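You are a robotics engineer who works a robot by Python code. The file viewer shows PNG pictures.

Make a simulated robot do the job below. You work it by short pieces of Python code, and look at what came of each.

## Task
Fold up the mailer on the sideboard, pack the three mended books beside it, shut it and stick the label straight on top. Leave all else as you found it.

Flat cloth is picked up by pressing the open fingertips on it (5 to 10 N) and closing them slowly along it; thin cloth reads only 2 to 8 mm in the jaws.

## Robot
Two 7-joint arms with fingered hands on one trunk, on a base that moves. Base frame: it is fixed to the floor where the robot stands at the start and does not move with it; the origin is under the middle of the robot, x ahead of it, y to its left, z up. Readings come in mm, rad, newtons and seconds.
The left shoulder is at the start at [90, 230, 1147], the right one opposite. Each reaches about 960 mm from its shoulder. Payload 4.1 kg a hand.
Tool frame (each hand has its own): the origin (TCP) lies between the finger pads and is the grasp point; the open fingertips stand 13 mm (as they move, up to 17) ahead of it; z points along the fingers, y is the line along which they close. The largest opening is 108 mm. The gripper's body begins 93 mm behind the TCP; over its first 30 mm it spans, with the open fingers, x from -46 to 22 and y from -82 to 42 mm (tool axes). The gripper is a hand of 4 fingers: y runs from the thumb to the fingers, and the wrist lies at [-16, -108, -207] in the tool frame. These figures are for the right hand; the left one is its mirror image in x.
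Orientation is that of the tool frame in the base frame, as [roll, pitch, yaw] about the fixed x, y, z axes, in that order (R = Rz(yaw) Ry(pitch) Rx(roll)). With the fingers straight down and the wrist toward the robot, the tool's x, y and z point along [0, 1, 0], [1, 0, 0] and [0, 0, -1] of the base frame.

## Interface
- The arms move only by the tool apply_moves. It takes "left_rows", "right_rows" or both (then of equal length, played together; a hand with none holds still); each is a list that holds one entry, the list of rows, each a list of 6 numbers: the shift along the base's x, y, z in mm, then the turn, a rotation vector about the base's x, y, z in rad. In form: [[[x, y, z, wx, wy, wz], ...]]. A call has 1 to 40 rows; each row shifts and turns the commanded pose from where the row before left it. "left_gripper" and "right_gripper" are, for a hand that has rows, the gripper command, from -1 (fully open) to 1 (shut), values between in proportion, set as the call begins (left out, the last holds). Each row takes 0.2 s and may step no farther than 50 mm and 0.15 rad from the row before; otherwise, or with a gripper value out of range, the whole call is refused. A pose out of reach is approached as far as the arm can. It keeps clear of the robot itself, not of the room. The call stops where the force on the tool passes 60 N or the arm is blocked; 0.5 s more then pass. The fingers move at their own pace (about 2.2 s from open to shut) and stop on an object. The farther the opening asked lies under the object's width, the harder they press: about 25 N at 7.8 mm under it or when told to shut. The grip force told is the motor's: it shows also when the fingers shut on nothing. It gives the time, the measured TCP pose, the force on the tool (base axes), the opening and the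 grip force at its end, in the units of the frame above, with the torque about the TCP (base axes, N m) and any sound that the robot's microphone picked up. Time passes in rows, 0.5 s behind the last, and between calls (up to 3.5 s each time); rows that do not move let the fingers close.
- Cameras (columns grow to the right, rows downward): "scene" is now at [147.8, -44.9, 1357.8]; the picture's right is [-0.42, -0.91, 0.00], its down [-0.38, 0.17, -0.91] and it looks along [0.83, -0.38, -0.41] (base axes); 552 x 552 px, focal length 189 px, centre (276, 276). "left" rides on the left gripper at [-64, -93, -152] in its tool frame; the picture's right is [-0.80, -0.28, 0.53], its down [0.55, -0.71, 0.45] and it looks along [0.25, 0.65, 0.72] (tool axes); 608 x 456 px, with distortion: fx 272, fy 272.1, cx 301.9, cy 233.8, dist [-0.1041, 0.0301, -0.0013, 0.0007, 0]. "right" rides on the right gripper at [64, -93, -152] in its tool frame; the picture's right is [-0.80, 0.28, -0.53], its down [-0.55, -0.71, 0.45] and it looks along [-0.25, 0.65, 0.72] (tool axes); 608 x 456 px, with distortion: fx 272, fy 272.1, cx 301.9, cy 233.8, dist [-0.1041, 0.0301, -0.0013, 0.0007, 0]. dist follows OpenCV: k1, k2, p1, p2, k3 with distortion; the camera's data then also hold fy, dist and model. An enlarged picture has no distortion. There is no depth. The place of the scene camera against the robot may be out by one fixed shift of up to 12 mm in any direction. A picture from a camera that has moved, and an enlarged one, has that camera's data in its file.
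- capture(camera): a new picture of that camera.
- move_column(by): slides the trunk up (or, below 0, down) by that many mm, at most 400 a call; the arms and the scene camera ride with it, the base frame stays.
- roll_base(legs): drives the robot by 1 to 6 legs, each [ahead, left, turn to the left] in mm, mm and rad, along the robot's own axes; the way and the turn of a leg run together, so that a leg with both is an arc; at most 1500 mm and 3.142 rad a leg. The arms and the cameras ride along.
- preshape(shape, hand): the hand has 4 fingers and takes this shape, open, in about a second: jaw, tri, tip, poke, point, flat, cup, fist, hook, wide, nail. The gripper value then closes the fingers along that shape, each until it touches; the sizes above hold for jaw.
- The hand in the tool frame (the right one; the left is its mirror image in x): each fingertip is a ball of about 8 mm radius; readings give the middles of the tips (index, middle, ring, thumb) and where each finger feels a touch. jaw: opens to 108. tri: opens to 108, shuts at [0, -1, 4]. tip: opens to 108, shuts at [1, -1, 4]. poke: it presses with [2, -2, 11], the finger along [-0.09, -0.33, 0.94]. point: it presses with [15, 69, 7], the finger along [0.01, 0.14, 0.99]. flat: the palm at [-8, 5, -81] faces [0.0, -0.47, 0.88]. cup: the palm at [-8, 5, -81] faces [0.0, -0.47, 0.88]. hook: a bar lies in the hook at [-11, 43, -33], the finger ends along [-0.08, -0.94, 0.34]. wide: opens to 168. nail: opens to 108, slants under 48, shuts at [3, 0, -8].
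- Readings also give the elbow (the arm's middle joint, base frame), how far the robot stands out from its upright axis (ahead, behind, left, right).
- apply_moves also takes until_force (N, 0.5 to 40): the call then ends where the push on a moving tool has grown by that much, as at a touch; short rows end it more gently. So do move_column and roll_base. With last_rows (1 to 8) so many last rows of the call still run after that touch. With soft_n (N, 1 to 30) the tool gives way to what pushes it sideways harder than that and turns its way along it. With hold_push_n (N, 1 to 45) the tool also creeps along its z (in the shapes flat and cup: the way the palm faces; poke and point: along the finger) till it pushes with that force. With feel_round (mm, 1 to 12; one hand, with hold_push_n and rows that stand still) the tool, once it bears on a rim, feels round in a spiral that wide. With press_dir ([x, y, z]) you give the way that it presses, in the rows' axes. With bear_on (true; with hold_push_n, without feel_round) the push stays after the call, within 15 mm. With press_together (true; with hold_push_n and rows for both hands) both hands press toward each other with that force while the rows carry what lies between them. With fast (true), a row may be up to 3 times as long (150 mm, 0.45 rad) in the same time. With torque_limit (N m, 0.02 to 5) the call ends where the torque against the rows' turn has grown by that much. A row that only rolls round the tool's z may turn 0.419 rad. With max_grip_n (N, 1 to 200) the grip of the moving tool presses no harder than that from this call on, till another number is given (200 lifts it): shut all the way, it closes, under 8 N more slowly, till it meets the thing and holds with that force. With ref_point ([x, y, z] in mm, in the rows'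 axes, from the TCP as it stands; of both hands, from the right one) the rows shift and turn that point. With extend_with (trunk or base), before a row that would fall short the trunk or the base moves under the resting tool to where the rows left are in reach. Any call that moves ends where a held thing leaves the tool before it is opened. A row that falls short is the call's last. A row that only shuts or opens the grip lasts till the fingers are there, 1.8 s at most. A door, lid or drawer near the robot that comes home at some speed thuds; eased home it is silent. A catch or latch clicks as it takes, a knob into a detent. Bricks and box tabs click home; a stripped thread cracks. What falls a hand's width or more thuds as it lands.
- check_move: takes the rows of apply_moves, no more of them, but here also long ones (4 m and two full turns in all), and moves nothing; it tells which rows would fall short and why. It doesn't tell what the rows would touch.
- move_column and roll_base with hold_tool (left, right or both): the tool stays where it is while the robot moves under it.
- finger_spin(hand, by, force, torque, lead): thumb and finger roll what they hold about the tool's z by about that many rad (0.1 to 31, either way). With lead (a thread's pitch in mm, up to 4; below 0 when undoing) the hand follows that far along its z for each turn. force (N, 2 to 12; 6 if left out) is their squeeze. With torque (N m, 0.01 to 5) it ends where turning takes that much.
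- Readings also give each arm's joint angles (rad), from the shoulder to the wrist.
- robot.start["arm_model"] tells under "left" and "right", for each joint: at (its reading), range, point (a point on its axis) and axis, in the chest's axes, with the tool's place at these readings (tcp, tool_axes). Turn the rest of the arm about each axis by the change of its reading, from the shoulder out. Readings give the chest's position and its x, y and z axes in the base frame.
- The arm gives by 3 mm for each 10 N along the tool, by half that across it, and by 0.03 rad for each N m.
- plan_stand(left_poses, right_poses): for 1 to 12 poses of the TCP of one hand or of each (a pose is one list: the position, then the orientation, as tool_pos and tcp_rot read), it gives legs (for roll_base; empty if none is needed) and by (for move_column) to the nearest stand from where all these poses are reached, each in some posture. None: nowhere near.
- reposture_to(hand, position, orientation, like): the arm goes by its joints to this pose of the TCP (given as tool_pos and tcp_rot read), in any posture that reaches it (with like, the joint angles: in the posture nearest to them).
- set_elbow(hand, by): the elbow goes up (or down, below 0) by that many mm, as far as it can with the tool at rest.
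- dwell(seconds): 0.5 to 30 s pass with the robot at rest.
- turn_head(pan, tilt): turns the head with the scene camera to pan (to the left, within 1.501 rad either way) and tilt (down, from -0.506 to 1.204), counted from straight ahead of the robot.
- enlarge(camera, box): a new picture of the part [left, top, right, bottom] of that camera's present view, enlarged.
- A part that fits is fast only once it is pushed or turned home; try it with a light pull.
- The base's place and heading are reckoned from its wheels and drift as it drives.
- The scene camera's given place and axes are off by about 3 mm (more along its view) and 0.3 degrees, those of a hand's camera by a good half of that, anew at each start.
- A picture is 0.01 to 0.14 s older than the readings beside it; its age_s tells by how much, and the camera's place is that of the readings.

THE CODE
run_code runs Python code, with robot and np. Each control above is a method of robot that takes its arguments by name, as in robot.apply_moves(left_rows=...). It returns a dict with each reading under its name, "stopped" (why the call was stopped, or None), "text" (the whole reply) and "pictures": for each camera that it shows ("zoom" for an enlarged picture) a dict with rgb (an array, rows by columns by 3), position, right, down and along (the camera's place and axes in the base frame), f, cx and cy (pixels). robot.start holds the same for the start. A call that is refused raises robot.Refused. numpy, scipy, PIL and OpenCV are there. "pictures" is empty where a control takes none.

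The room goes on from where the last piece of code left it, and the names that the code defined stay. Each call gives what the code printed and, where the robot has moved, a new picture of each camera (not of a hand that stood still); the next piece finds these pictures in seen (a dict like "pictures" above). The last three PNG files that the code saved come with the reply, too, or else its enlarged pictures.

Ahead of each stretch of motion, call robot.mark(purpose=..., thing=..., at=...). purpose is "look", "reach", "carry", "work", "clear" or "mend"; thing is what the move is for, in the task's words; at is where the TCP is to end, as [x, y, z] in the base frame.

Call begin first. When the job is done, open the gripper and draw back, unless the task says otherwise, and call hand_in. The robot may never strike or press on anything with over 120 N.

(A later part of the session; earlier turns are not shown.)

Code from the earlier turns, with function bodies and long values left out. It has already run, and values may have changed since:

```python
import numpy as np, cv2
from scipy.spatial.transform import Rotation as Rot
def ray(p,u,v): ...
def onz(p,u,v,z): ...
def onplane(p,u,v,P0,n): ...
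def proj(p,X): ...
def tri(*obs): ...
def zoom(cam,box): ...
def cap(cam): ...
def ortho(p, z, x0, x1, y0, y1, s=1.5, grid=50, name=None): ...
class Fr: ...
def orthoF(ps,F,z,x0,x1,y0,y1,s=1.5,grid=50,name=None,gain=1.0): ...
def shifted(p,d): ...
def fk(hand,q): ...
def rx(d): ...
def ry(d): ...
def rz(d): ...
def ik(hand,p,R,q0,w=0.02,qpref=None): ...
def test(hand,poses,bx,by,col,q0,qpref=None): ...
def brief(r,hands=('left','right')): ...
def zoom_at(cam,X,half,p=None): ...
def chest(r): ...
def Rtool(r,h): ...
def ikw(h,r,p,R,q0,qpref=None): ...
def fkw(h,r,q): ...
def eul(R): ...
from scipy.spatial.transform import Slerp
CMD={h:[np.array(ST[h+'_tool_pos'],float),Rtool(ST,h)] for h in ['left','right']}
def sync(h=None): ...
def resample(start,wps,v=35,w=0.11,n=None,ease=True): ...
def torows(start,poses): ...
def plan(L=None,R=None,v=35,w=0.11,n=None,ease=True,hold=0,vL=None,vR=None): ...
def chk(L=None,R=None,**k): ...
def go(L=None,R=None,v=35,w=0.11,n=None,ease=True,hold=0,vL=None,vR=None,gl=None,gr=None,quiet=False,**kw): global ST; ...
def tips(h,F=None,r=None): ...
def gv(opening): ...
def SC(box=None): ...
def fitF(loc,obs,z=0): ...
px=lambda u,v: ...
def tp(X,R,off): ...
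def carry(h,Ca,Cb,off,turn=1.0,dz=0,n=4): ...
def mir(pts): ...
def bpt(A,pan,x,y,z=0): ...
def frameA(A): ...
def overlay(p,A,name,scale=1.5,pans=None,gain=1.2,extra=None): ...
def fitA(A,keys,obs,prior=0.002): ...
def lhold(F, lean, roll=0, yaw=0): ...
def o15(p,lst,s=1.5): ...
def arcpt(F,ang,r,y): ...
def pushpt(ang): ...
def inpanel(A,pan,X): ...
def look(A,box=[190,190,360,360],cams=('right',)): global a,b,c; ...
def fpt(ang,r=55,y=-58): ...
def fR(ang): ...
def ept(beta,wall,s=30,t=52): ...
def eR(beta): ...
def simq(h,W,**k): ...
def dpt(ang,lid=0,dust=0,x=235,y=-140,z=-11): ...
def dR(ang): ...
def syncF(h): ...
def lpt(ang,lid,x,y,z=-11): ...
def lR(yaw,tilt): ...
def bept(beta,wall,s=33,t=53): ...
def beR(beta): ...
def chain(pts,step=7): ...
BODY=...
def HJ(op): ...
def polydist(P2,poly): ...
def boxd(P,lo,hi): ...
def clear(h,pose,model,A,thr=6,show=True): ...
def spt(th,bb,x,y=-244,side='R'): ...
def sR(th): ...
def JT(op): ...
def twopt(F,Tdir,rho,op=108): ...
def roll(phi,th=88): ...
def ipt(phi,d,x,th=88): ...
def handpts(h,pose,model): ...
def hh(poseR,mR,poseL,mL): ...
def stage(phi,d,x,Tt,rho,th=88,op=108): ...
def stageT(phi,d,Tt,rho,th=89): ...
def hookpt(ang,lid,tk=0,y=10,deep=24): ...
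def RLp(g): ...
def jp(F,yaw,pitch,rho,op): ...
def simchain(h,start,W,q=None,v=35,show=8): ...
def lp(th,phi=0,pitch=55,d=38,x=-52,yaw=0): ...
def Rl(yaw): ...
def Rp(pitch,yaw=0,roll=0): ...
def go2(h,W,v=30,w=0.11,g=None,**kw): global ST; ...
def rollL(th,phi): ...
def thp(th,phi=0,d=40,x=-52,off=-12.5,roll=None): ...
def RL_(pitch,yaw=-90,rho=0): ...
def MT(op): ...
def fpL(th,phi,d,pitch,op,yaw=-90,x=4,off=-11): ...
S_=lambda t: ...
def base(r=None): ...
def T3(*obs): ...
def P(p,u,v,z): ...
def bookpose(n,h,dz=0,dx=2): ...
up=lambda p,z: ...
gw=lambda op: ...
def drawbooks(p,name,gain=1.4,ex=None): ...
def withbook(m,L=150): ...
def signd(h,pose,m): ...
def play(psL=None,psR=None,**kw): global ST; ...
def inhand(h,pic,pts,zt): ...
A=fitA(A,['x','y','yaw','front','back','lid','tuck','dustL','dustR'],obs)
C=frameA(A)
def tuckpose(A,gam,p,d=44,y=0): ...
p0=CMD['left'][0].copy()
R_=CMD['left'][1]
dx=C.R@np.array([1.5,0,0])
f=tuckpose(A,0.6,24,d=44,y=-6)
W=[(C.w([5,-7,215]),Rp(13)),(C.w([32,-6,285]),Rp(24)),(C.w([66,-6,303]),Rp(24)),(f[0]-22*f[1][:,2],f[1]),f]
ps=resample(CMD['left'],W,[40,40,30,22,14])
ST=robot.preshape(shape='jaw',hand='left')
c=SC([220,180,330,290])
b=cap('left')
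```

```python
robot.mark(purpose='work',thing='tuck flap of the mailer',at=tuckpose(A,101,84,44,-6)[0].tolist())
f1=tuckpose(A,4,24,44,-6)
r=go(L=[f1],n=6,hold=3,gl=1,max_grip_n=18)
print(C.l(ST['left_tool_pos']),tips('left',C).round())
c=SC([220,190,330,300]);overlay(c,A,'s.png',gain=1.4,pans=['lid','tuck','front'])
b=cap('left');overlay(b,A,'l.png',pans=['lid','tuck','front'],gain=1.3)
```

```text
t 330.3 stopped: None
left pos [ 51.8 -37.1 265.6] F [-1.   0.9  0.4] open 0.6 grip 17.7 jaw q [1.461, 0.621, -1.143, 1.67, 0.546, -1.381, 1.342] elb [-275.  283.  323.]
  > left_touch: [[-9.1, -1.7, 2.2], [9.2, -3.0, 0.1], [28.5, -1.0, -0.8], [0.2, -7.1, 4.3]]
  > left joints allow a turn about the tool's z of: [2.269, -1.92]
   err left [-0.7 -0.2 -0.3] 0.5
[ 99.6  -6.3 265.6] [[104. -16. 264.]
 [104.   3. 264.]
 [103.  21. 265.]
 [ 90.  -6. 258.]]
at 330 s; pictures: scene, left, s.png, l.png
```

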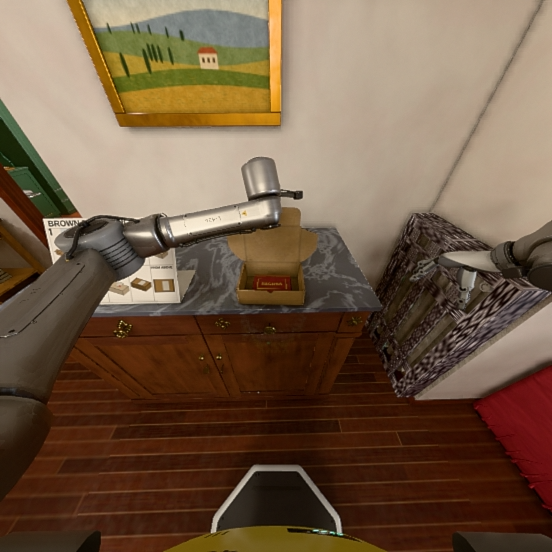

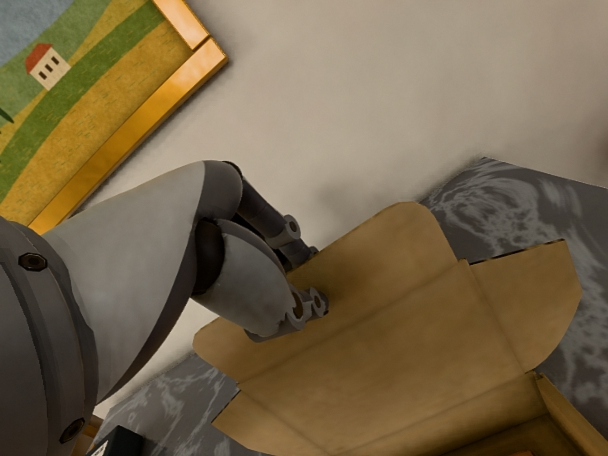

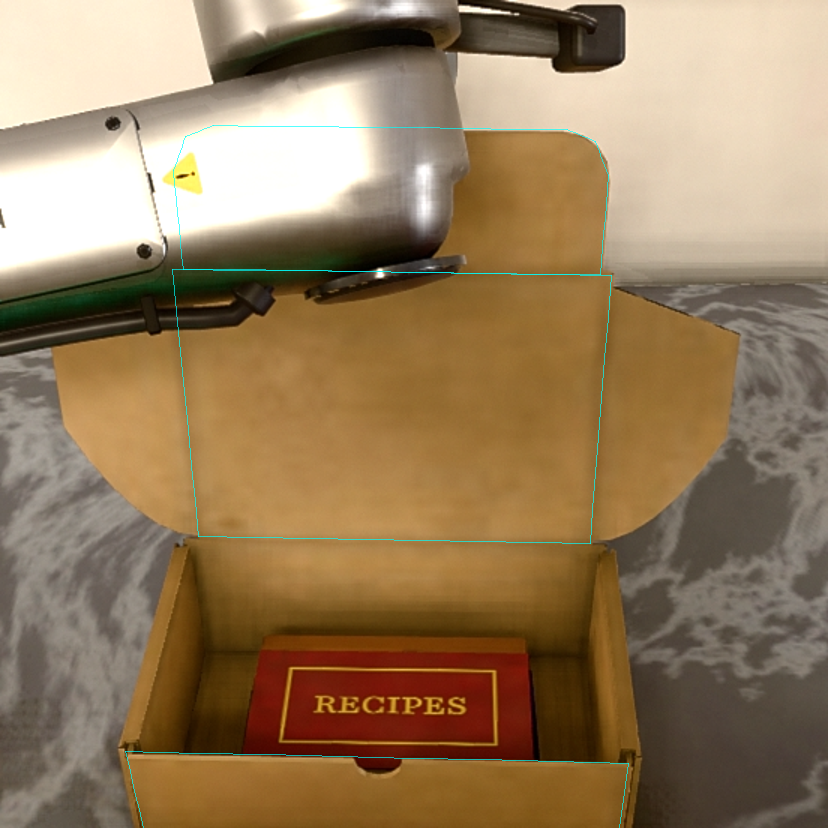

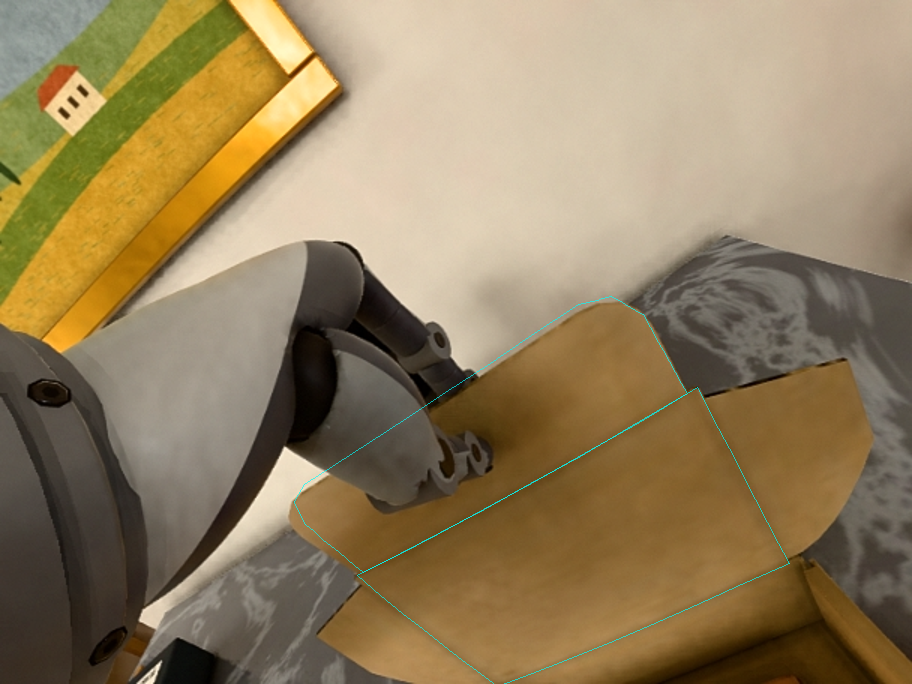

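```python
def tuckpose(A,gam,p,d=44,y=-6):
    X=bpt({**A,'tuck':gam},'tuck',298+d,y,-1.5);R=Rp(p)
    return tp(X,R,[0,-3,4])
W=[tuckpose(A,g,p,43) for g,p in ((12,32),(22,40),(34,49),(48,58))]
r=go(L=W,v=8,w=0.07)
print(C.l(ST['left_tool_pos']),tips('left',C).round())
A2={**A,'tuck':48}
c=SC([220,190,330,300]);overlay(c,A2,'s.png',gain=1.4,pans=['lid','tuck','front'])
b=cap('left');overlay(b,A2,'l.png',pans=['lid','tuck','front'],gain=1.3)
a=cap('right');overlay(a,A2,'r.png',gain=1.3)
```

```text
t 332.8 stopped: None
left pos [ 18.2 -37.2 258.9] F [-1.5  1.5  7. ] open 1.4 grip 18.1 jaw q [1.264, 0.642, -1.311, 1.822, -0.309, -1.382, 1.669] elb [-294.  315.  249.]
  > left_touch: [[-6.9, -1.1, 1.9], [9.6, -0.8, 1.3], [26.7, 0.7, -1.9], [-1.0, -6.4, 4.0]]
  > left joints allow a turn about the tool's z of: [4.014, -2.094]
   err left [-3.8 -0.9  3.8] 0.8
[ 66.   -7.  258.9] [[ 71. -14. 260.]
 [ 70.   2. 261.]
 [ 69.  20. 263.]
 [ 61.  -8. 249.]]
at 333 s; pictures: scene, left, s.png, l.png, r.png
```

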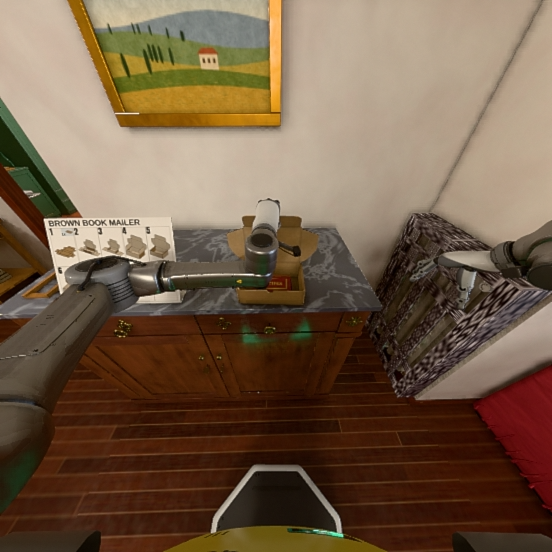

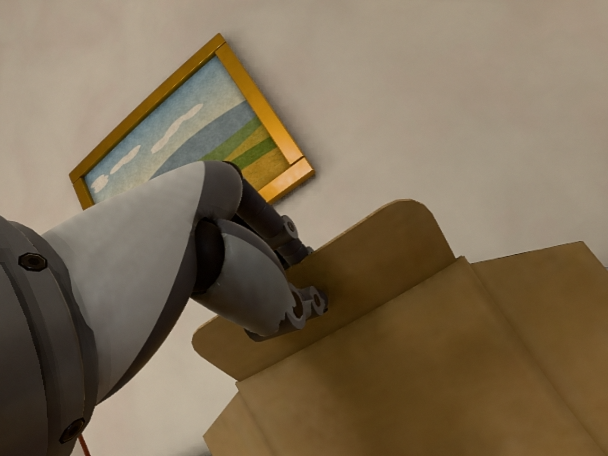

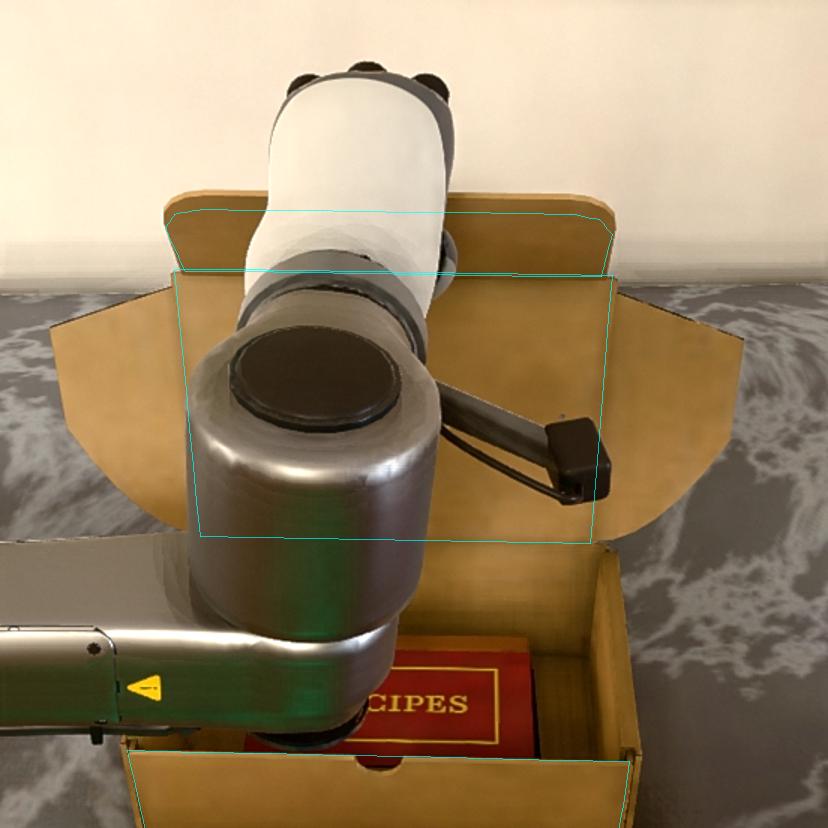

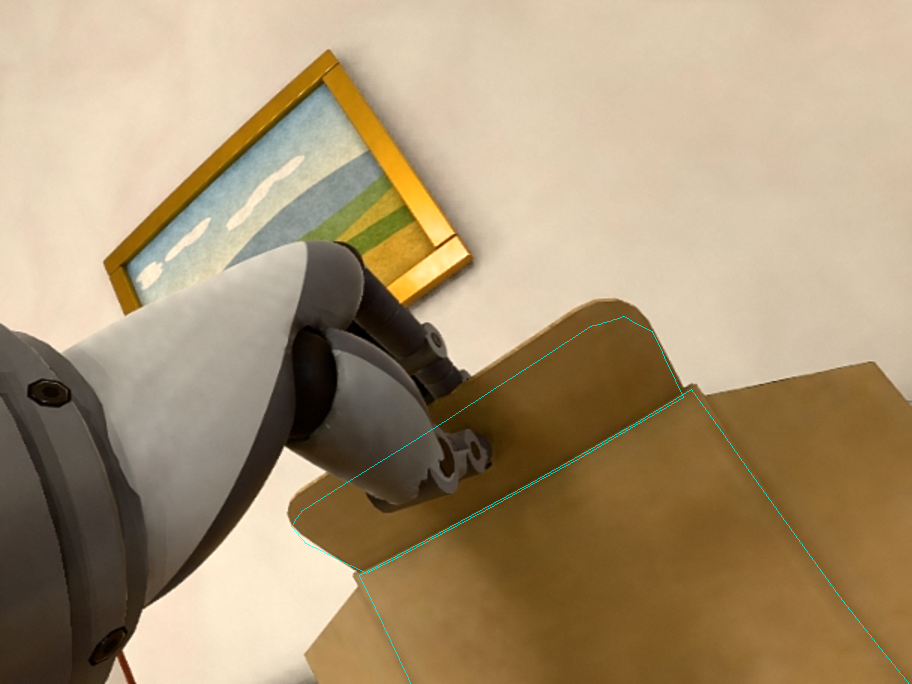

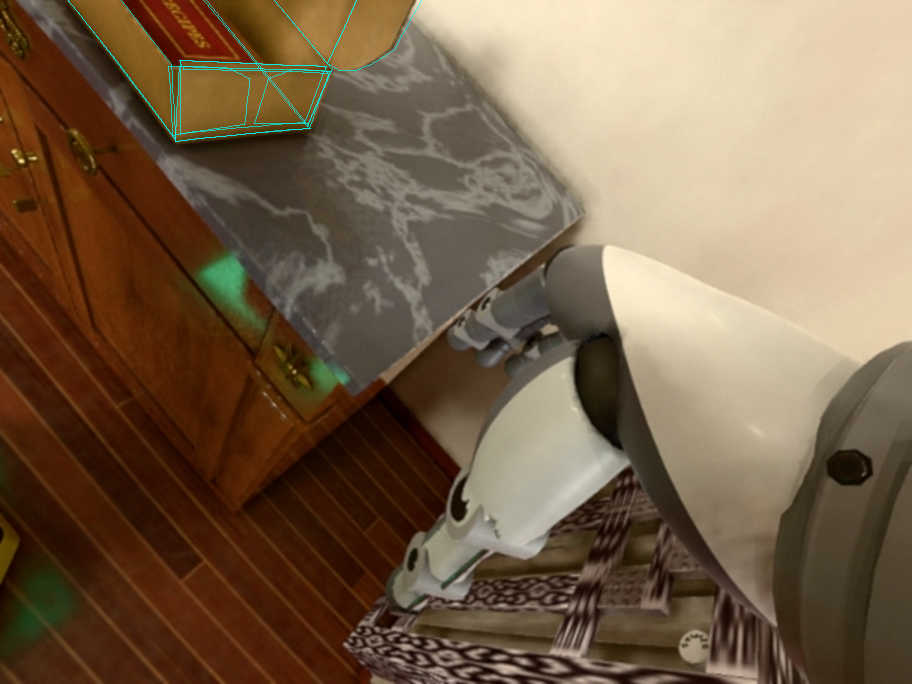

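```python
W=[tuckpose(A,g,p,43) for g,p in ((60,65),(74,73),(88,80),(103,85))]
W=[(p+C.R@[2,0,0],R) for p,R in W]
r=go(L=W,v=8,w=0.07)
print(C.l(ST['left_tool_pos']),tips('left',C).round())
A2={**A,'tuck':100}
c=SC([220,190,330,300]);overlay(c,A2,'s.png',gain=1.4,pans=['lid','tuck','front'])
b=cap('left');overlay(b,A2,'l.png',pans=['lid','tuck','front'],gain=1.3)
```

```text
t 334.9 stopped: None
left pos [  4.7 -36.4 219.9] F [-1.2 -0.4  6.5] open 0.3 grip 18.4 jaw q [1.138, 0.569, -1.454, 1.56, -0.976, -1.443, 2.012] elb [-310.  300.  187.]
  > left_touch: [[-7.6, -1.4, 4.5], [9.1, -2.0, 2.8], [26.8, -2.1, 0.1], [-0.7, -4.3, 2.0]]
  > left joints allow a turn about the tool's z of: [3.491, -2.094]
   err left [-3.2 -0.4  3.2] 0.7
[ 52.4  -6.5 219.9] [[ 56. -14. 224.]
 [ 55.   2. 223.]
 [ 51.  20. 223.]
 [ 54.  -8. 210.]]
at 335 s; pictures: scene, left, s.png, l.png
```

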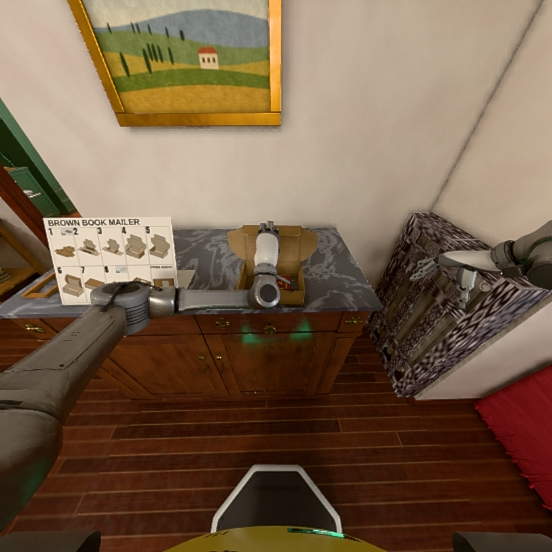

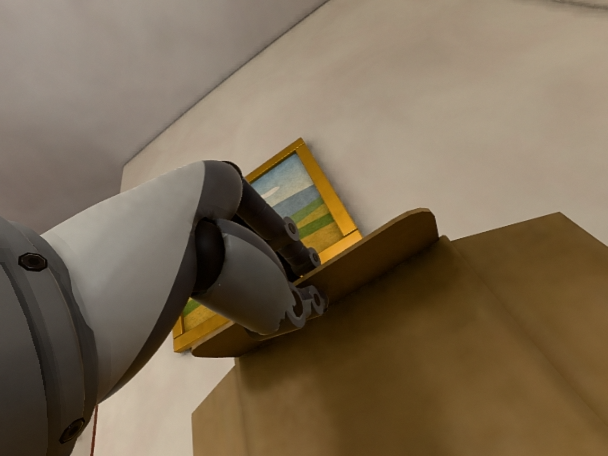

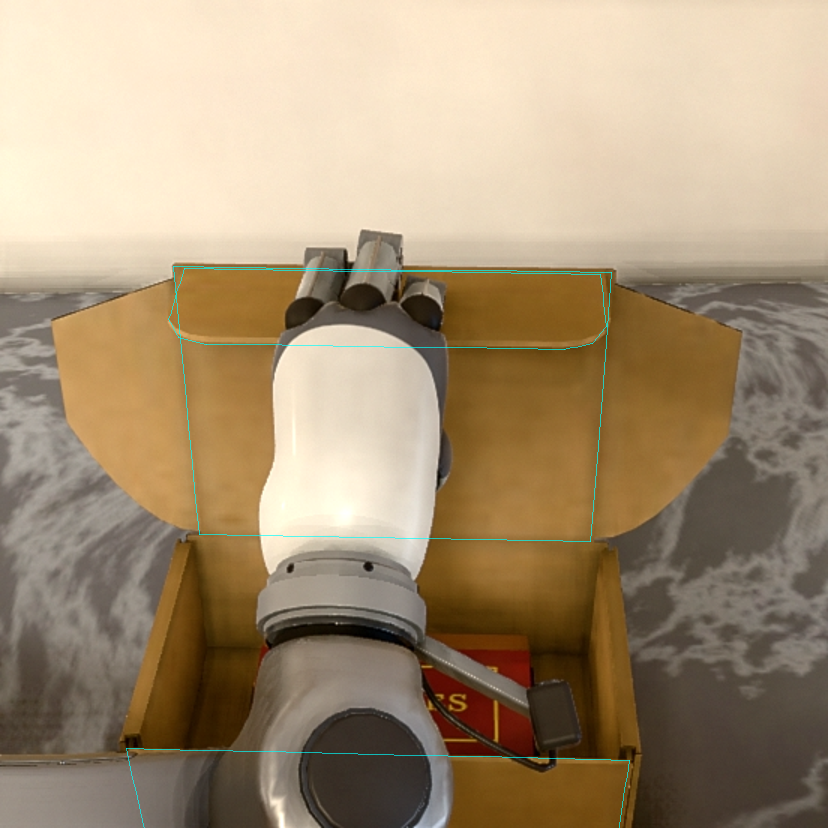

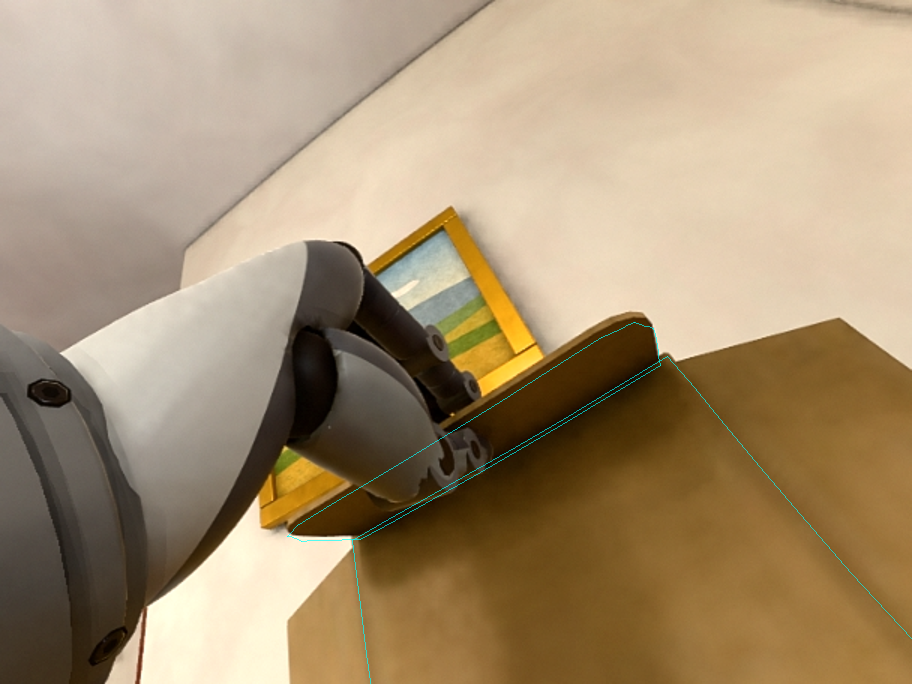

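```python
RhR=np.array([[0,0,1],[0,-1,0],[1,0,0]],float).T
RhL=np.array([[0,0,-1],[0,1,0],[1,0,0]],float).T
def Rflap(h,psi,pd):
    s=1 if h=='right' else -1
    return C.R@rz(s*psi)@ry(pd)@(RhR if h=='right' else RhL)
def flappose(h,A,al,psi,pd=12,lid=None,u=102,w=42,dx=0,dyin=0,dz=0):
    s=-1 if h=='right' else 1;k='dustR' if h=='right' else 'dustL'
    a={**A,k:al}
    if lid is not None: a['lid']=lid
    X=bpt(a,k,151+u,s*(105+w),-1.5)+C.R@[dx,-s*dyin,dz]
    return tp(X,Rflap(h,psi,pd),[0,-3,4])
A['tuck']=50
qs={}
for h in ('left','right'):
    f=flappose(h,A,0,66,10)
    pre=(f[0]-50*f[1][:,2],f[1])
    if h=='left':
        W=[tuckpose(A,65,80,46),(C.w([-5,5,250]),Rp(80)),(C.w([-10,130,225]),Slerp([0,1],Rot.from_matrix([Rp(80),f[1]]))(0.55).as_matrix()),(C.w([35,205,192]),Slerp([0,1],Rot.from_matrix([Rp(80),f[1]]))(0.9).as_matrix()),pre,f]
    else:
        W=[(C.w([20,-270,185]),Slerp([0,1],Rot.from_matrix([CMD['right'][1],f[1]]))(0.85).as_matrix()),pre,f]
    W2=[flappose(h,A,al,psi,10) for al,psi in ((15,52),(35,38),(60,27),(95,20))]+[flappose(h,A,93,20,10,lid=l) for l in (15,30,45)]
    qs[h]=(W,W2)
    print(h,C.l(f[0]).round(),C.l(pre[0]).round())
    q=simchain(h,CMD[h],W,show=5);print('--')
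    simchain(h,W[-1],W2,q,v=15,show=6)
print(robot.start['arm_model']['left']['range'],robot.start['arm_model']['right']['range'])
chk(L=qs['left'][0],R=qs['right'][0],w=0.13)
```

```text
left [ 96. 152. 174.] [ 76. 197. 183.]
[1.16, 0.58, -1.43, 1.6, -0.89, -1.42, 1.96] 0.0 elb [-265.  325.  195.] wr [-163.   10.  155.]
[1.07, 0.72, -1.35, 1.94, -0.78, -1.46, 1.93] 0.0 elb [-293.  382.  192.] wr [-233.   54.  193.]
[0.95, 0.92, -1.21, 2.08, -0.59, -1.24, 2.24] 0.0 elb [-345.  453.  195.] wr [-237.  138.  219.]
[0.8, 1.1, -1.04, 2.07, -0.41, -0.85, 2.57] 0.0 elb [-406.  508.  206.] wr [-219.  230.  231.]
[0.68, 1.13, -0.86, 1.84, -0.25, -0.34, 2.8] 0.0 elb [-436.  522.  193.] wr [-165.  324.  217.]
[0.82, 0.95, -0.94, 1.58, -0.12, -0.18, 2.82] 0.0 elb [-375.  471.  174.] wr [-87. 297. 194.]
[0.82, 0.95, -0.94, 1.58, -0.12, -0.18, 2.82] 0.0 elb [-375.  471.  174.] wr [-87. 297. 194.]
--
[0.8, 0.95, -0.93, 1.63, -0.14, -0.28, 2.84] 0.0 elb [-378.  471.  169.] wr [-97. 286. 195.]
[0.76, 0.9, -0.91, 1.77, -0.21, -0.64, 2.88] 0.0 elb [-380.  463.  150.] wr [-132.  240.  196.]
[0.76, 0.82, -0.92, 1.86, -0.28, -1.01, 2.88] 0.0 elb [-370.  440.  130.] wr [-160.  186.  197.]
[0.78, 0.68, -0.95, 1.89, -0.36, -1.35, 2.87] 0.0 elb [-348.  395.  108.] wr [-177.  121.  198.]
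[0.8, 0.58, -0.98, 1.87, -0.42, -1.53, 2.86] 0.0 elb [-334.  359.   95.] wr [-187.   75.  196.]
[0.76, 0.59, -1.0, 1.94, -0.47, -1.57, 2.87] 0.0 elb [-349.  366.   82.] wr [-213.   76.  183.]
[0.71, 0.59, -1.03, 1.97, -0.52, -1.59, 2.89] 0.0 elb [-364.  371.   69.] wr [-235.   76.  163.]
[0.67, 0.59, -1.05, 1.98, -0.56, -1.59, 2.91] 0.0 elb [-375.  373.   59.] wr [-248.   76.  144.]
[0.67, 0.59, -1.05, 1.98, -0.56, -1.59, 2.91] 0.0 elb [-375.  373.   59.] wr [-248.   76.  144.]
right [  96. -152.  174.] [  76. -197.  183.]
[1.67, 1.87, -1.82, 2.24, 1.5, -0.63, 0.43] 0.0 elb [-548. -634.  433.] wr [-235. -515.  355.]
[1.64, 1.79, -1.82, 2.17, 1.58, -0.44, 0.63] 0.0 elb [-517. -630.  433.] wr [-208. -513.  338.]
[1.55, 1.71, -1.81, 2.12, 1.42, -0.2, 1.04] 0.0 elb [-486. -625.  423.] wr [-186. -499.  311.]
[0.9, 1.56, -1.15, 2.04, 0.8, -0.16, 1.78] 0.0 elb [-463. -633.  339.] wr [-167. -472.  277.]
[0.59, 1.26, -0.72, 1.97, 0.54, -0.31, 2.07] 0.0 elb [-436. -611.  219.] wr [-149. -429.  241.]
[0.6, 0.84, -0.59, 1.83, 0.31, -0.47, 2.19] 0.0 elb [-380. -519.  106.] wr [-107. -342.  203.]
[0.65, 0.72, -0.62, 1.75, 0.25, -0.5, 2.18] 0.0 elb [-354. -478.   91.] wr [ -87. -297.  194.]
--
[0.63, 0.67, -0.58, 1.77, 0.17, -0.57, 2.21] 0.0 elb [-358. -467.   77.] wr [ -97. -286.  195.]
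[0.57, 0.52, -0.53, 1.84, -0.12, -0.83, 2.3] 0.0 elb [-368. -421.   36.] wr [-132. -240.  196.]
[0.56, 0.38, -0.53, 1.86, -0.38, -1.07, 2.37] 0.0 elb [-370. -371.   13.] wr [-159. -186.  197.]
[0.59, 0.23, -0.57, 1.81, -0.63, -1.28, 2.43] 0.0 elb [-366. -316.    3.] wr [-177. -121.  198.]
[0.61, 0.15, -0.61, 1.76, -0.76, -1.4, 2.48] 0.0 elb [-364. -281.    2.] wr [-187.  -75.  196.]
[0.55, 0.15, -0.65, 1.82, -0.8, -1.42, 2.48] 0.0 elb [-384. -286.  -12.] wr [-213.  -76.  183.]
[0.48, 0.15, -0.68, 1.86, -0.84, -1.42, 2.5] 0.0 elb [-405. -292.  -26.] wr [-235.  -76.  163.]
[0.44, 0.16, -0.71, 1.87, -0.87, -1.41, 2.53] 0.0 elb [-421. -297.  -34.] wr [-248.  -76.  144.]
[0.44, 0.16, -0.71, 1.87, -0.87, -1.41, 2.53] 0.0 elb [-421. -297.  -34.] wr [-248.  -76.  144.]
[[-1.15192, 2.96706], [-0.40143, 2.56563], [-2.56563, 2.56563], [0.03491, 2.51327], [-2.86234, 2.86234], [-2.00713, 2.00713], [-3.00197, 3.00197]] [[-1.15192, 2.96706], [-0.40143, 2.56563], [-2.56563, 2.56563], [0.03491, 2.51327], [-2.86234, 2.86234], [-2.00713, 2.00713], [-3.00197, 3.00197]]
19 rows; every row is in reach
left fingertips at the last pose, as now bent (base frame): [[730.0, -99.0, 1195.0], [727.0, -95.0, 1179.0], [722.0, -91.0, 1162.0], [717.0, -106.0, 1189.0]]
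right fingertips at the last pose, as now bent (base frame): [[875.0, -391.0, 1197.0], [876.0, -395.0, 1179.0], [876.0, -402.0, 1162.0], [750.0, -382.0, 1181.0]]
at 335 s; pictures: scene
```

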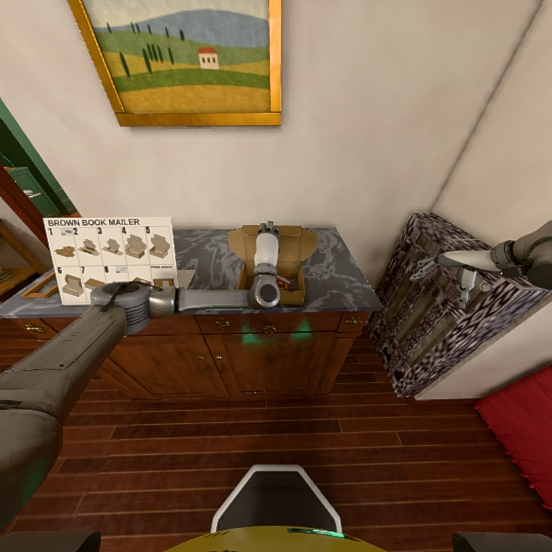

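```python
print(BODY)
for h in ('left','right'):
    ps=resample(CMD[h],qs[h][0],35,0.13)
    print(h)
    for i,p in enumerate(ps):
        o=clear(h,p,HJ(56),A,thr=14,show=False);print(i,C.l(p[0]).round(),[x for x in o if x[1]!='stand'],signd(h,p,HJ(56)) if h=='left' else '')
for al,psi,l in ((0,66,-1.2),(15,52,-1.2),(35,38,-1.2),(60,27,-1.2),(95,20,-1.2),(93,20,15),(93,20,30),(93,20,45),(93,20,52)):
    a2={**A,'dustL':al,'dustR':al,'lid':l};pl=flappose('left',A,al,psi,10,lid=l);pr=flappose('right',A,al,psi,10,lid=l)
    print(al,psi,l,end=' ');clear('right',pr,HJ(3),a2,thr=14);print('   hh',hh(pr,HJ(3),pl,HJ(3)))
```

```text
{'palm': array([[ -12. ,   10. , -108. ,   30. ],
       [ -12.5,    3.3, -111.7,   30.3],
       [ -13. ,   -3.3, -115.3,   30.7],
       [ -13.5,  -10. , -119. ,   31. ],
       [ -14. ,  -16.7, -122.7,   31.3],
       [ -14.5,  -23.3, -126.3,   31.7],
       [ -15. ,  -30. , -130. ,   32. ],
       [ -15. ,  -30. , -130. ,   32. ],
       [ -15.2,  -36.7, -134.7,   33. ],
       [ -15.3,  -43.3, -139.3,   34. ],
       [ -15.5,  -50. , -144. ,   35. ],
       [ -15.7,  -56.7, -148.7,   36. ],
       [ -15.8,  -63.3, -153.3,   37. ],
       [ -16. ,  -70. , -158. ,   38. ],
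       [ -16. ,  -70. , -158. ,   38. ],
       [ -16. ,  -74.8, -164.1,   40.1],
       [ -16. ,  -79.5, -170.2,   42.2],
       [ -16. ,  -84.2, -176.4,   44.4],
       [ -16. ,  -89. , -182.5,   46.5],
       [ -16. ,  -93.8, -188.6,   48.6],
       [ -16. ,  -98.5, -194.8,   50.8],
       [ -16. , -103.2, -200.9,   52.9],
       [ -16. , -108. , -207. ,   55. ]]), 'side': array([[ -38. ,   20. ,  -98. ,   13. ],
       [ -37.8,   14.4, -102.6,   13.2],
       [ -37.5,    8.8, -107.2,   13.5],
       [ -37.2,    3.1, -111.9,   13.8],
       [ -37. ,   -2.5, -116.5,   14. ],
       [ -36.8,   -8.1, -121.1,   14.2],
       [ -36.5,  -13.8, -125.8,   14.5],
       [ -36.2,  -19.4, -130.4,   14.8],
       [ -36. ,  -25. , -135. ,   15. ]]), 'cam': array([[  25. ,  -90. , -175. ,    8. ],
       [  32.4,  -90.6, -172. ,    8.4],
       [  39.8,  -91.2, -169. ,    8.8],
       [  47.2,  -91.8, -166. ,    9.2],
       [  54.6,  -92.4, -163. ,    9.6],
       [  62. ,  -93. , -160. ,   10. ]]), 'camb': array([[  64.,  -95., -160.,   24.]])}
left
0 [ 57.  -6. 233.] [('index', 'tuck', -4), ('middle', 'tuck', -2), ('ring', 'tuck', -4)] 283
1 [ 37.  -2. 247.] [('index', 'tuck', 8), ('middle', 'tuck', 8), ('ring', 'tuck', 11)] 290
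2 [  4.   3. 249.] [] 288
3 [ -5.  17. 248.] [] 273
4 [ -6.  33. 244.] [] 253
5 [ -7.  50. 241.] [] 233
6 [ -7.  67. 238.] [] 211
7 [ -8.  83. 234.] [] 189
8 [ -9. 100. 231.] [] 167
9 [ -9. 116. 228.] [] 146
10 [ -8. 133. 224.] [] 124
11 [  1. 148. 217.] [] 98
12 [ 10. 164. 210.] [] 70
13 [ 20. 180. 203.] [] 44
14 [ 29. 195. 196.] [] 18
15 [ 46. 203. 190.] [] -4
16 [ 76. 197. 183.] [] -13
17 [ 90. 167. 177.] [] 14
18 [ 96. 152. 174.] [] 25
right
0 [-140. -449.  151.] [] 
1 [-124. -432.  154.] [] 
2 [-109. -414.  157.] [] 
3 [ -93. -397.  161.] [] 
4 [ -77. -379.  164.] [] 
5 [ -62. -362.  167.] [] 
6 [ -46. -344.  171.] [] 
7 [ -31. -327.  174.] [] 
8 [ -15. -310.  177.] [] 
9 [   0. -292.  181.] [] 
10 [  16. -275.  184.] [] 
11 [  35. -250.  184.] [] 
12 [  55. -224.  184.] [] 
13 [  76. -197.  183.] [] 
14 [  89. -167.  177.] [] 
15 [  96. -152.  174.] [] 
0 66 -1.2 [  96. -152.  174.] [('index', 'dustR', 1), ('middle', 'dustR', 2), ('ring', 'dustR', 1), ('thumb', 'dustR', -5)]
   hh 270.0
15 52 -1.2 [  84. -151.  175.] [('index', 'dustR', 2), ('middle', 'dustR', 2), ('ring', 'dustR', 1), ('thumb', 'dustR', -5)]
   hh 265.0
35 38 -1.2 [  70. -144.  177.] [('index', 'dustR', 2), ('middle', 'dustR', 3), ('ring', 'dustR', 2), ('thumb', 'dustR', -4)]
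   hh 246.0
60 27 -1.2 [  57. -130.  178.] [('index', 'dustR', 3), ('middle', 'dustR', 3), ('ring', 'dustR', 4), ('thumb', 'dustR', -4)]
   hh 146.0
95 20 -1.2 [  51. -106.  179.] [('index', 'dustR', 1), ('middle', 'dustR', 2), ('ring', 'dustR', 5), ('thumb', 'dustR', -5)]
   hh 39.0
93 20 15 [  22. -107.  166.] [('index', 'dustR', 1), ('middle', 'dustR', 3), ('ring', 'dustR', 6), ('thumb', 'dustR', -4)]
   hh 42.0
93 20 30 [   0. -107.  148.] [('index', 'dustR', 1), ('middle', 'dustR', 3), ('ring', 'dustR', 6), ('thumb', 'dustR', -4)]
   hh 42.0
93 20 45 [ -16. -107.  124.] [('index', 'dustR', 1), ('middle', 'dustR', 3), ('ring', 'dustR', 6), ('thumb', 'dustR', -4)]
   hh 42.0
93 20 52 [ -22. -107.  112.] [('index', 'dustR', 1), ('middle', 'dustR', 3), ('ring', 'dustR', 6), ('ring', 'earFR', 11), ('ring', 'outR', 5), ('ring', 'stripR', 3), ('ring', 'inR', 4), ('thumb', 'dustR', -4)]
   hh 42.0
at 335 s; pictures: none, as the robot has not moved
```

```python
sl=lambda R1,R2,t:Slerp([0,1],Rot.from_matrix([R1,R2]))(t).as_matrix()
fL=flappose('left',A,0,61,10,w=43);fR=flappose('right',A,0,61,10,w=43)
WL=[tuckpose(A,65,80,46),(C.w([5,0,252]),Rp(80)),(C.w([5,85,255]),sl(Rp(80),fL[1],0.45)),(C.w([45,140,256]),sl(Rp(80),fL[1],0.8)),(C.w([88,152,248]),fL[1]),(fL[0]+C.R@[2,0,35],fL[1]),fL]
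WR=[(C.w([10,-270,188]),sl(CMD['right'][1],fR[1],0.85)),(fR[0]-45*fR[1][:,2],fR[1]),fR]
for h,W in (('left',WL),('right',WR)):
    ps=resample(CMD[h],W,30,0.12)
    print(h)
    for i,p in enumerate(ps):
        o=clear(h,p,HJ(56),A,thr=16,show=False);print(i,C.l(p[0]).round(),[x for x in o if x[1]!='stand'],signd(h,p,HJ(56)) if h=='left' else '')
chk(L=WL,R=WR,v=30,w=0.12)
simchain('left',CMD['left'],WL,show=8);
```

```text
left
0 [ 57.  -6. 231.] [('index', 'tuck', -6), ('middle', 'tuck', -4), ('ring', 'tuck', -5)] 282
1 [ 44.  -4. 247.] [('index', 'tuck', 6), ('middle', 'tuck', 6), ('ring', 'tuck', 8)] 292
2 [ 15.  -1. 251.] [] 291
3 [  5.   8. 252.] [] 281
4 [  5.  21. 253.] [] 265
5 [  5.  34. 253.] [] 248
6 [  5.  47. 254.] [] 231
7 [  5.  60. 254.] [] 213
8 [  5.  73. 255.] [] 195
9 [  6.  86. 255.] [] 178
10 [ 14.  97. 255.] [] 159
11 [ 22. 108. 255.] [] 139
12 [ 29. 119. 256.] [] 120
13 [ 37. 129. 256.] [] 101
14 [ 45. 140. 256.] [] 83
15 [ 60. 144. 253.] [] 68
16 [ 75. 148. 250.] [] 52
17 [ 89. 152. 245.] [] 41
18 [ 96. 153. 217.] [] 38
19 [ 97. 153. 189.] [] 36
20 [ 96. 153. 174.] [] 35
right
0 [-141. -450.  151.] [] 
1 [-128. -434.  154.] [] 
2 [-114. -419.  157.] [] 
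3 [-101. -403.  160.] [] 
4 [ -88. -387.  164.] [] 
5 [ -75. -371.  167.] [] 
6 [ -62. -356.  170.] [] 
7 [ -48. -340.  173.] [] 
8 [ -35. -324.  177.] [] 
9 [ -22. -308.  180.] [] 
10 [  -9. -292.  183.] [] 
11 [   4. -277.  187.] [] 
12 [  21. -257.  187.] [] 
13 [  39. -235.  185.] [] 
14 [  57. -213.  184.] [] 
15 [  75. -190.  182.] [] 
16 [  89. -165.  177.] [] 
17 [  96. -153.  174.] [] 
21 rows; every row is in reach
left fingertips at the last pose, as now bent (base frame): [[729.0, -97.0, 1195.0], [725.0, -94.0, 1179.0], [720.0, -90.0, 1162.0], [717.0, -105.0, 1189.0]]
right fingertips at the last pose, as now bent (base frame): [[875.0, -397.0, 1198.0], [875.0, -402.0, 1179.0], [874.0, -409.0, 1162.0], [751.0, -377.0, 1181.0]]
[1.16, 0.58, -1.43, 1.6, -0.89, -1.42, 1.96] 0.0 elb [-265.  325.  195.] wr [-163.   10.  155.]
[1.14, 0.63, -1.41, 1.83, -0.84, -1.51, 1.82] 0.0 elb [-273.  346.  198.] wr [-218.   18.  182.]
[1.09, 0.71, -1.33, 1.92, -0.75, -1.45, 1.95] 0.0 elb [-289.  376.  194.] wr [-223.   48.  203.]
[1.03, 0.78, -1.25, 1.99, -0.64, -1.37, 2.08] 0.0 elb [-307.  405.  192.] wr [-225.   83.  223.]
[0.98, 0.87, -1.16, 2.06, -0.52, -1.26, 2.21] 0.0 elb [-329.  435.  193.] wr [-224.  120.  241.]
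[0.93, 0.94, -1.07, 2.07, -0.4, -1.12, 2.34] 0.0 elb [-350.  459.  196.] wr [-212.  158.  255.]
[0.89, 0.99, -0.98, 2.03, -0.26, -0.94, 2.46] 0.0 elb [-367.  476.  199.] wr [-192.  196.  267.]
[0.85, 1.03, -0.91, 1.97, -0.12, -0.76, 2.56] 0.0 elb [-380.  488.  203.] wr [-169.  235.  274.]
[0.86, 1.02, -0.88, 1.86, 0.03, -0.57, 2.62] 0.0 elb [-377.  486.  202.] wr [-133.  263.  272.]
[0.84, 0.97, -0.87, 1.73, 0.1, -0.42, 2.63] 0.0 elb [-372.  475.  186.] wr [-101.  281.  245.]
[0.74, 0.89, -0.82, 1.67, 0.01, -0.36, 2.61] 0.0 elb [-381.  461.  145.] wr [-99. 281. 194.]
[0.74, 0.89, -0.82, 1.67, 0.01, -0.36, 2.61] 0.0 elb [-381.  461.  145.] wr [-99. 281. 194.]
at 335 s; pictures: scene
```

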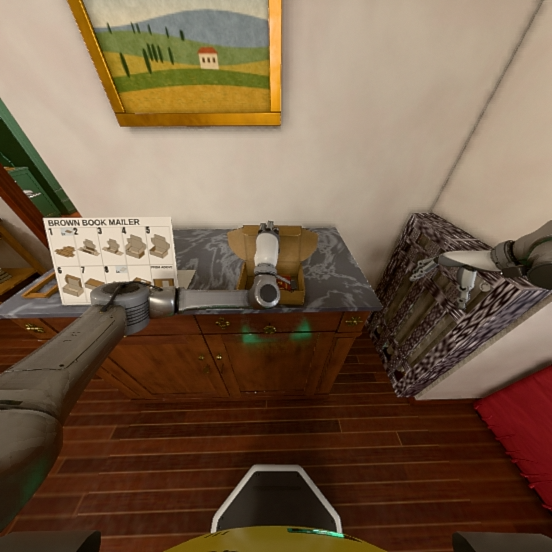

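```python
robot.mark(purpose='clear',thing='tuck flap of the mailer',at=C.w([5,0,254]).tolist())
W=[tuckpose(A,85,83,44),tuckpose(A,62,80,46),(C.w([62,-6,253]),Rp(80)),(C.w([5,0,254]),Rp(80))]
r=go(L=W,v=[7,8,10,24],gl=gv(58))
c=SC([220,190,330,300]);overlay(c,A,'s.png',gain=1.4,pans=['lid','tuck','front','dustL','dustR'])
b=cap('left');overlay(b,A,'l.png',pans=['lid','tuck','front','dustL','dustR'],gain=1.3)
```

```text
t 337.2 stopped: None
left pos [-43.7 -29.5 254.8] F [ 0.3  0.4 -0.4] open 57.8 grip 0.1 jaw q [1.148, 0.644, -1.422, 1.843, -0.85, -1.517, 1.815] elb [-312.  327.  204.]
  > left joints allow a turn about the tool's z of: [3.491, -2.269]
   err left [-1.1 -0.6  0.8] 0.7
at 337 s; pictures: scene, left, s.png, l.png
```

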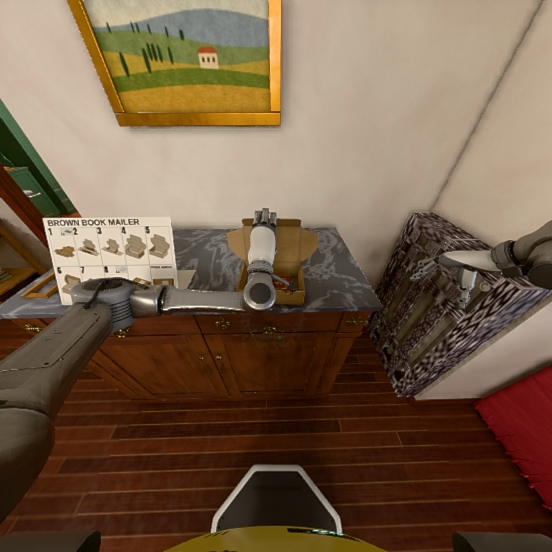

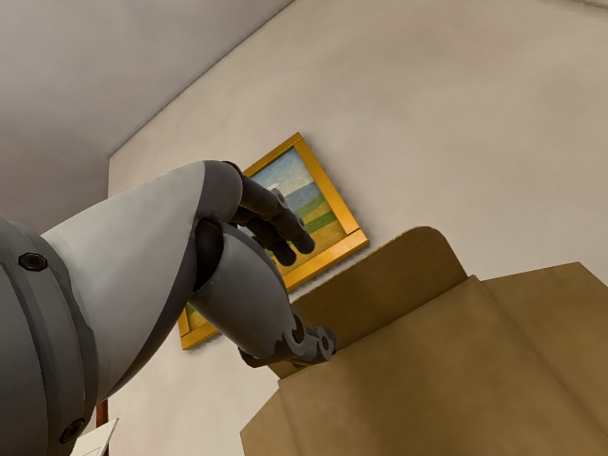

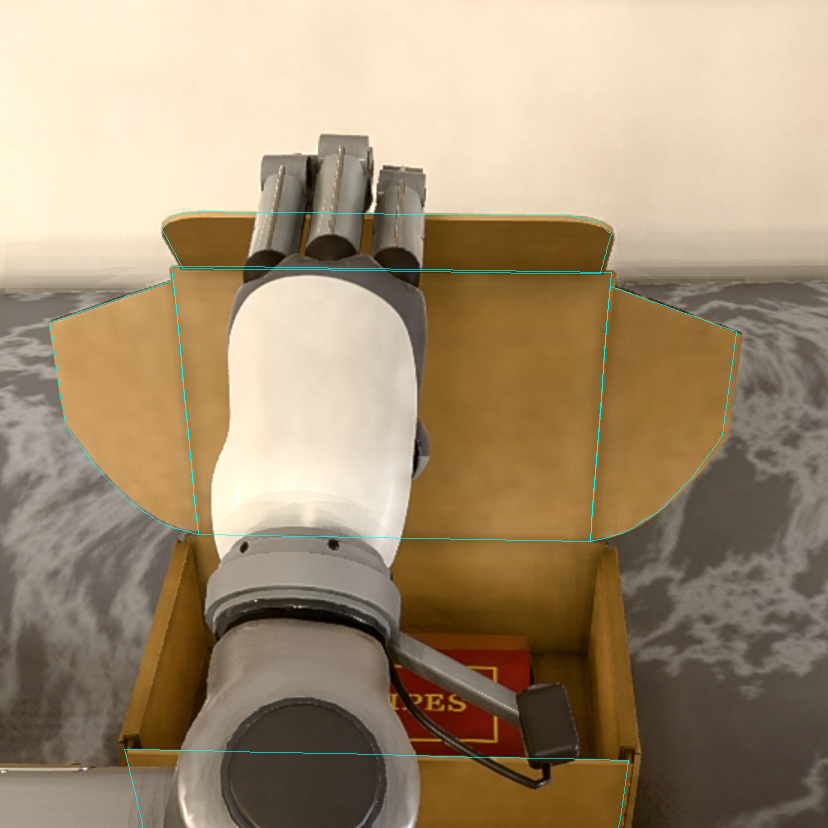

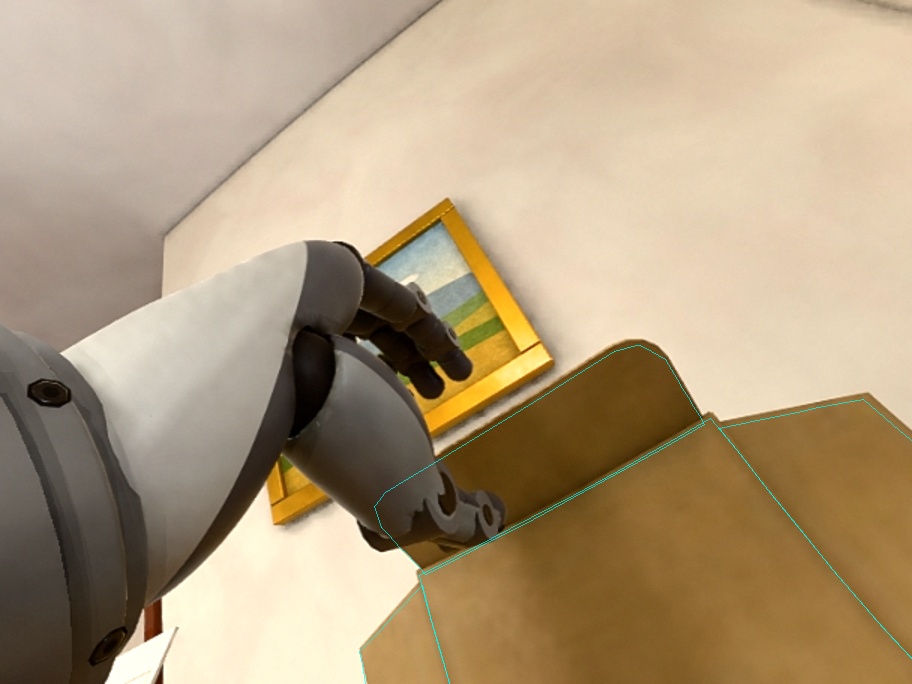

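```python
A['y']=-29.6;A['x']=-48.2;C=frameA(A)
fL=flappose('left',A,0,61,10,w=43);fR=flappose('right',A,0,61,10,w=43)
WL=[(C.w([5,85,256]),sl(Rp(80),fL[1],0.45)),(C.w([45,140,256]),sl(Rp(80),fL[1],0.8)),(C.w([88,152,248]),fL[1]),(fL[0]+C.R@[2,0,35],fL[1]),fL]
WR=[(C.w([10,-270,188]),sl(CMD['right'][1],fR[1],0.85)),(fR[0]-45*fR[1][:,2],fR[1]),fR]
robot.mark(purpose='reach',thing='dust flaps of the mailer',at=fL[0].tolist())
ST=robot.preshape(shape='jaw',hand='right')
r=go(L=WL,R=WR,vL=[30,30,30,26,16],vR=[30,30,18],w=0.12,gr=gv(56))
for h in ('left','right'): print(h,C.l(ST[h+'_tool_pos']).round(1),tips(h,C).round().tolist())
pn=['lid','tuck','front','dustL','dustR']
c=SC([210,190,340,320]);overlay(c,A,'s.png',gain=1.4,pans=pn)
b=cap('left');overlay(b,A,'l.png',pans=pn,gain=1.3);a=cap('right');overlay(a,A,'r.png',pans=pn,gain=1.3)
```

```text
t 342.9 stopped: None
left pos [ 48.  122.2 171.6] F [-0.1 -0.2 -0.2] open 57.8 grip 0.1 jaw q [0.707, 0.873, -0.771, 1.709, 0.056, -0.389, 2.522] elb [-425.  443.  134.]
right pos [  47.1 -185.   176.5] F [-0.3 -1.1 -0.2] open 55.8 grip 0.1 jaw q [0.67, 0.759, -0.693, 1.777, 0.04, -0.569, 2.428] elb [-413. -508.  101.]
  > left joints allow a turn about the tool's z of: [2.269, -2.793]
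  > right joints allow a turn about the tool's z of: [2.793, -6.283]
   err left [-2.8  1.  -2.7] 0.2
   err right [ 2.7 -0.6  2.2] 0.5
left [ 93.  153.8 171.6] [[128.0, 167.0, 178.0], [126.0, 170.0, 161.0], [124.0, 174.0, 144.0], [62.0, 134.0, 168.0]]
right [  98.5 -153.4  176.5] [[132.0, -165.0, 185.0], [132.0, -168.0, 166.0], [129.0, -176.0, 151.0], [68.0, -134.0, 172.0]]
at 343 s; pictures: scene, right, left, s.png, l.png, r.png
```

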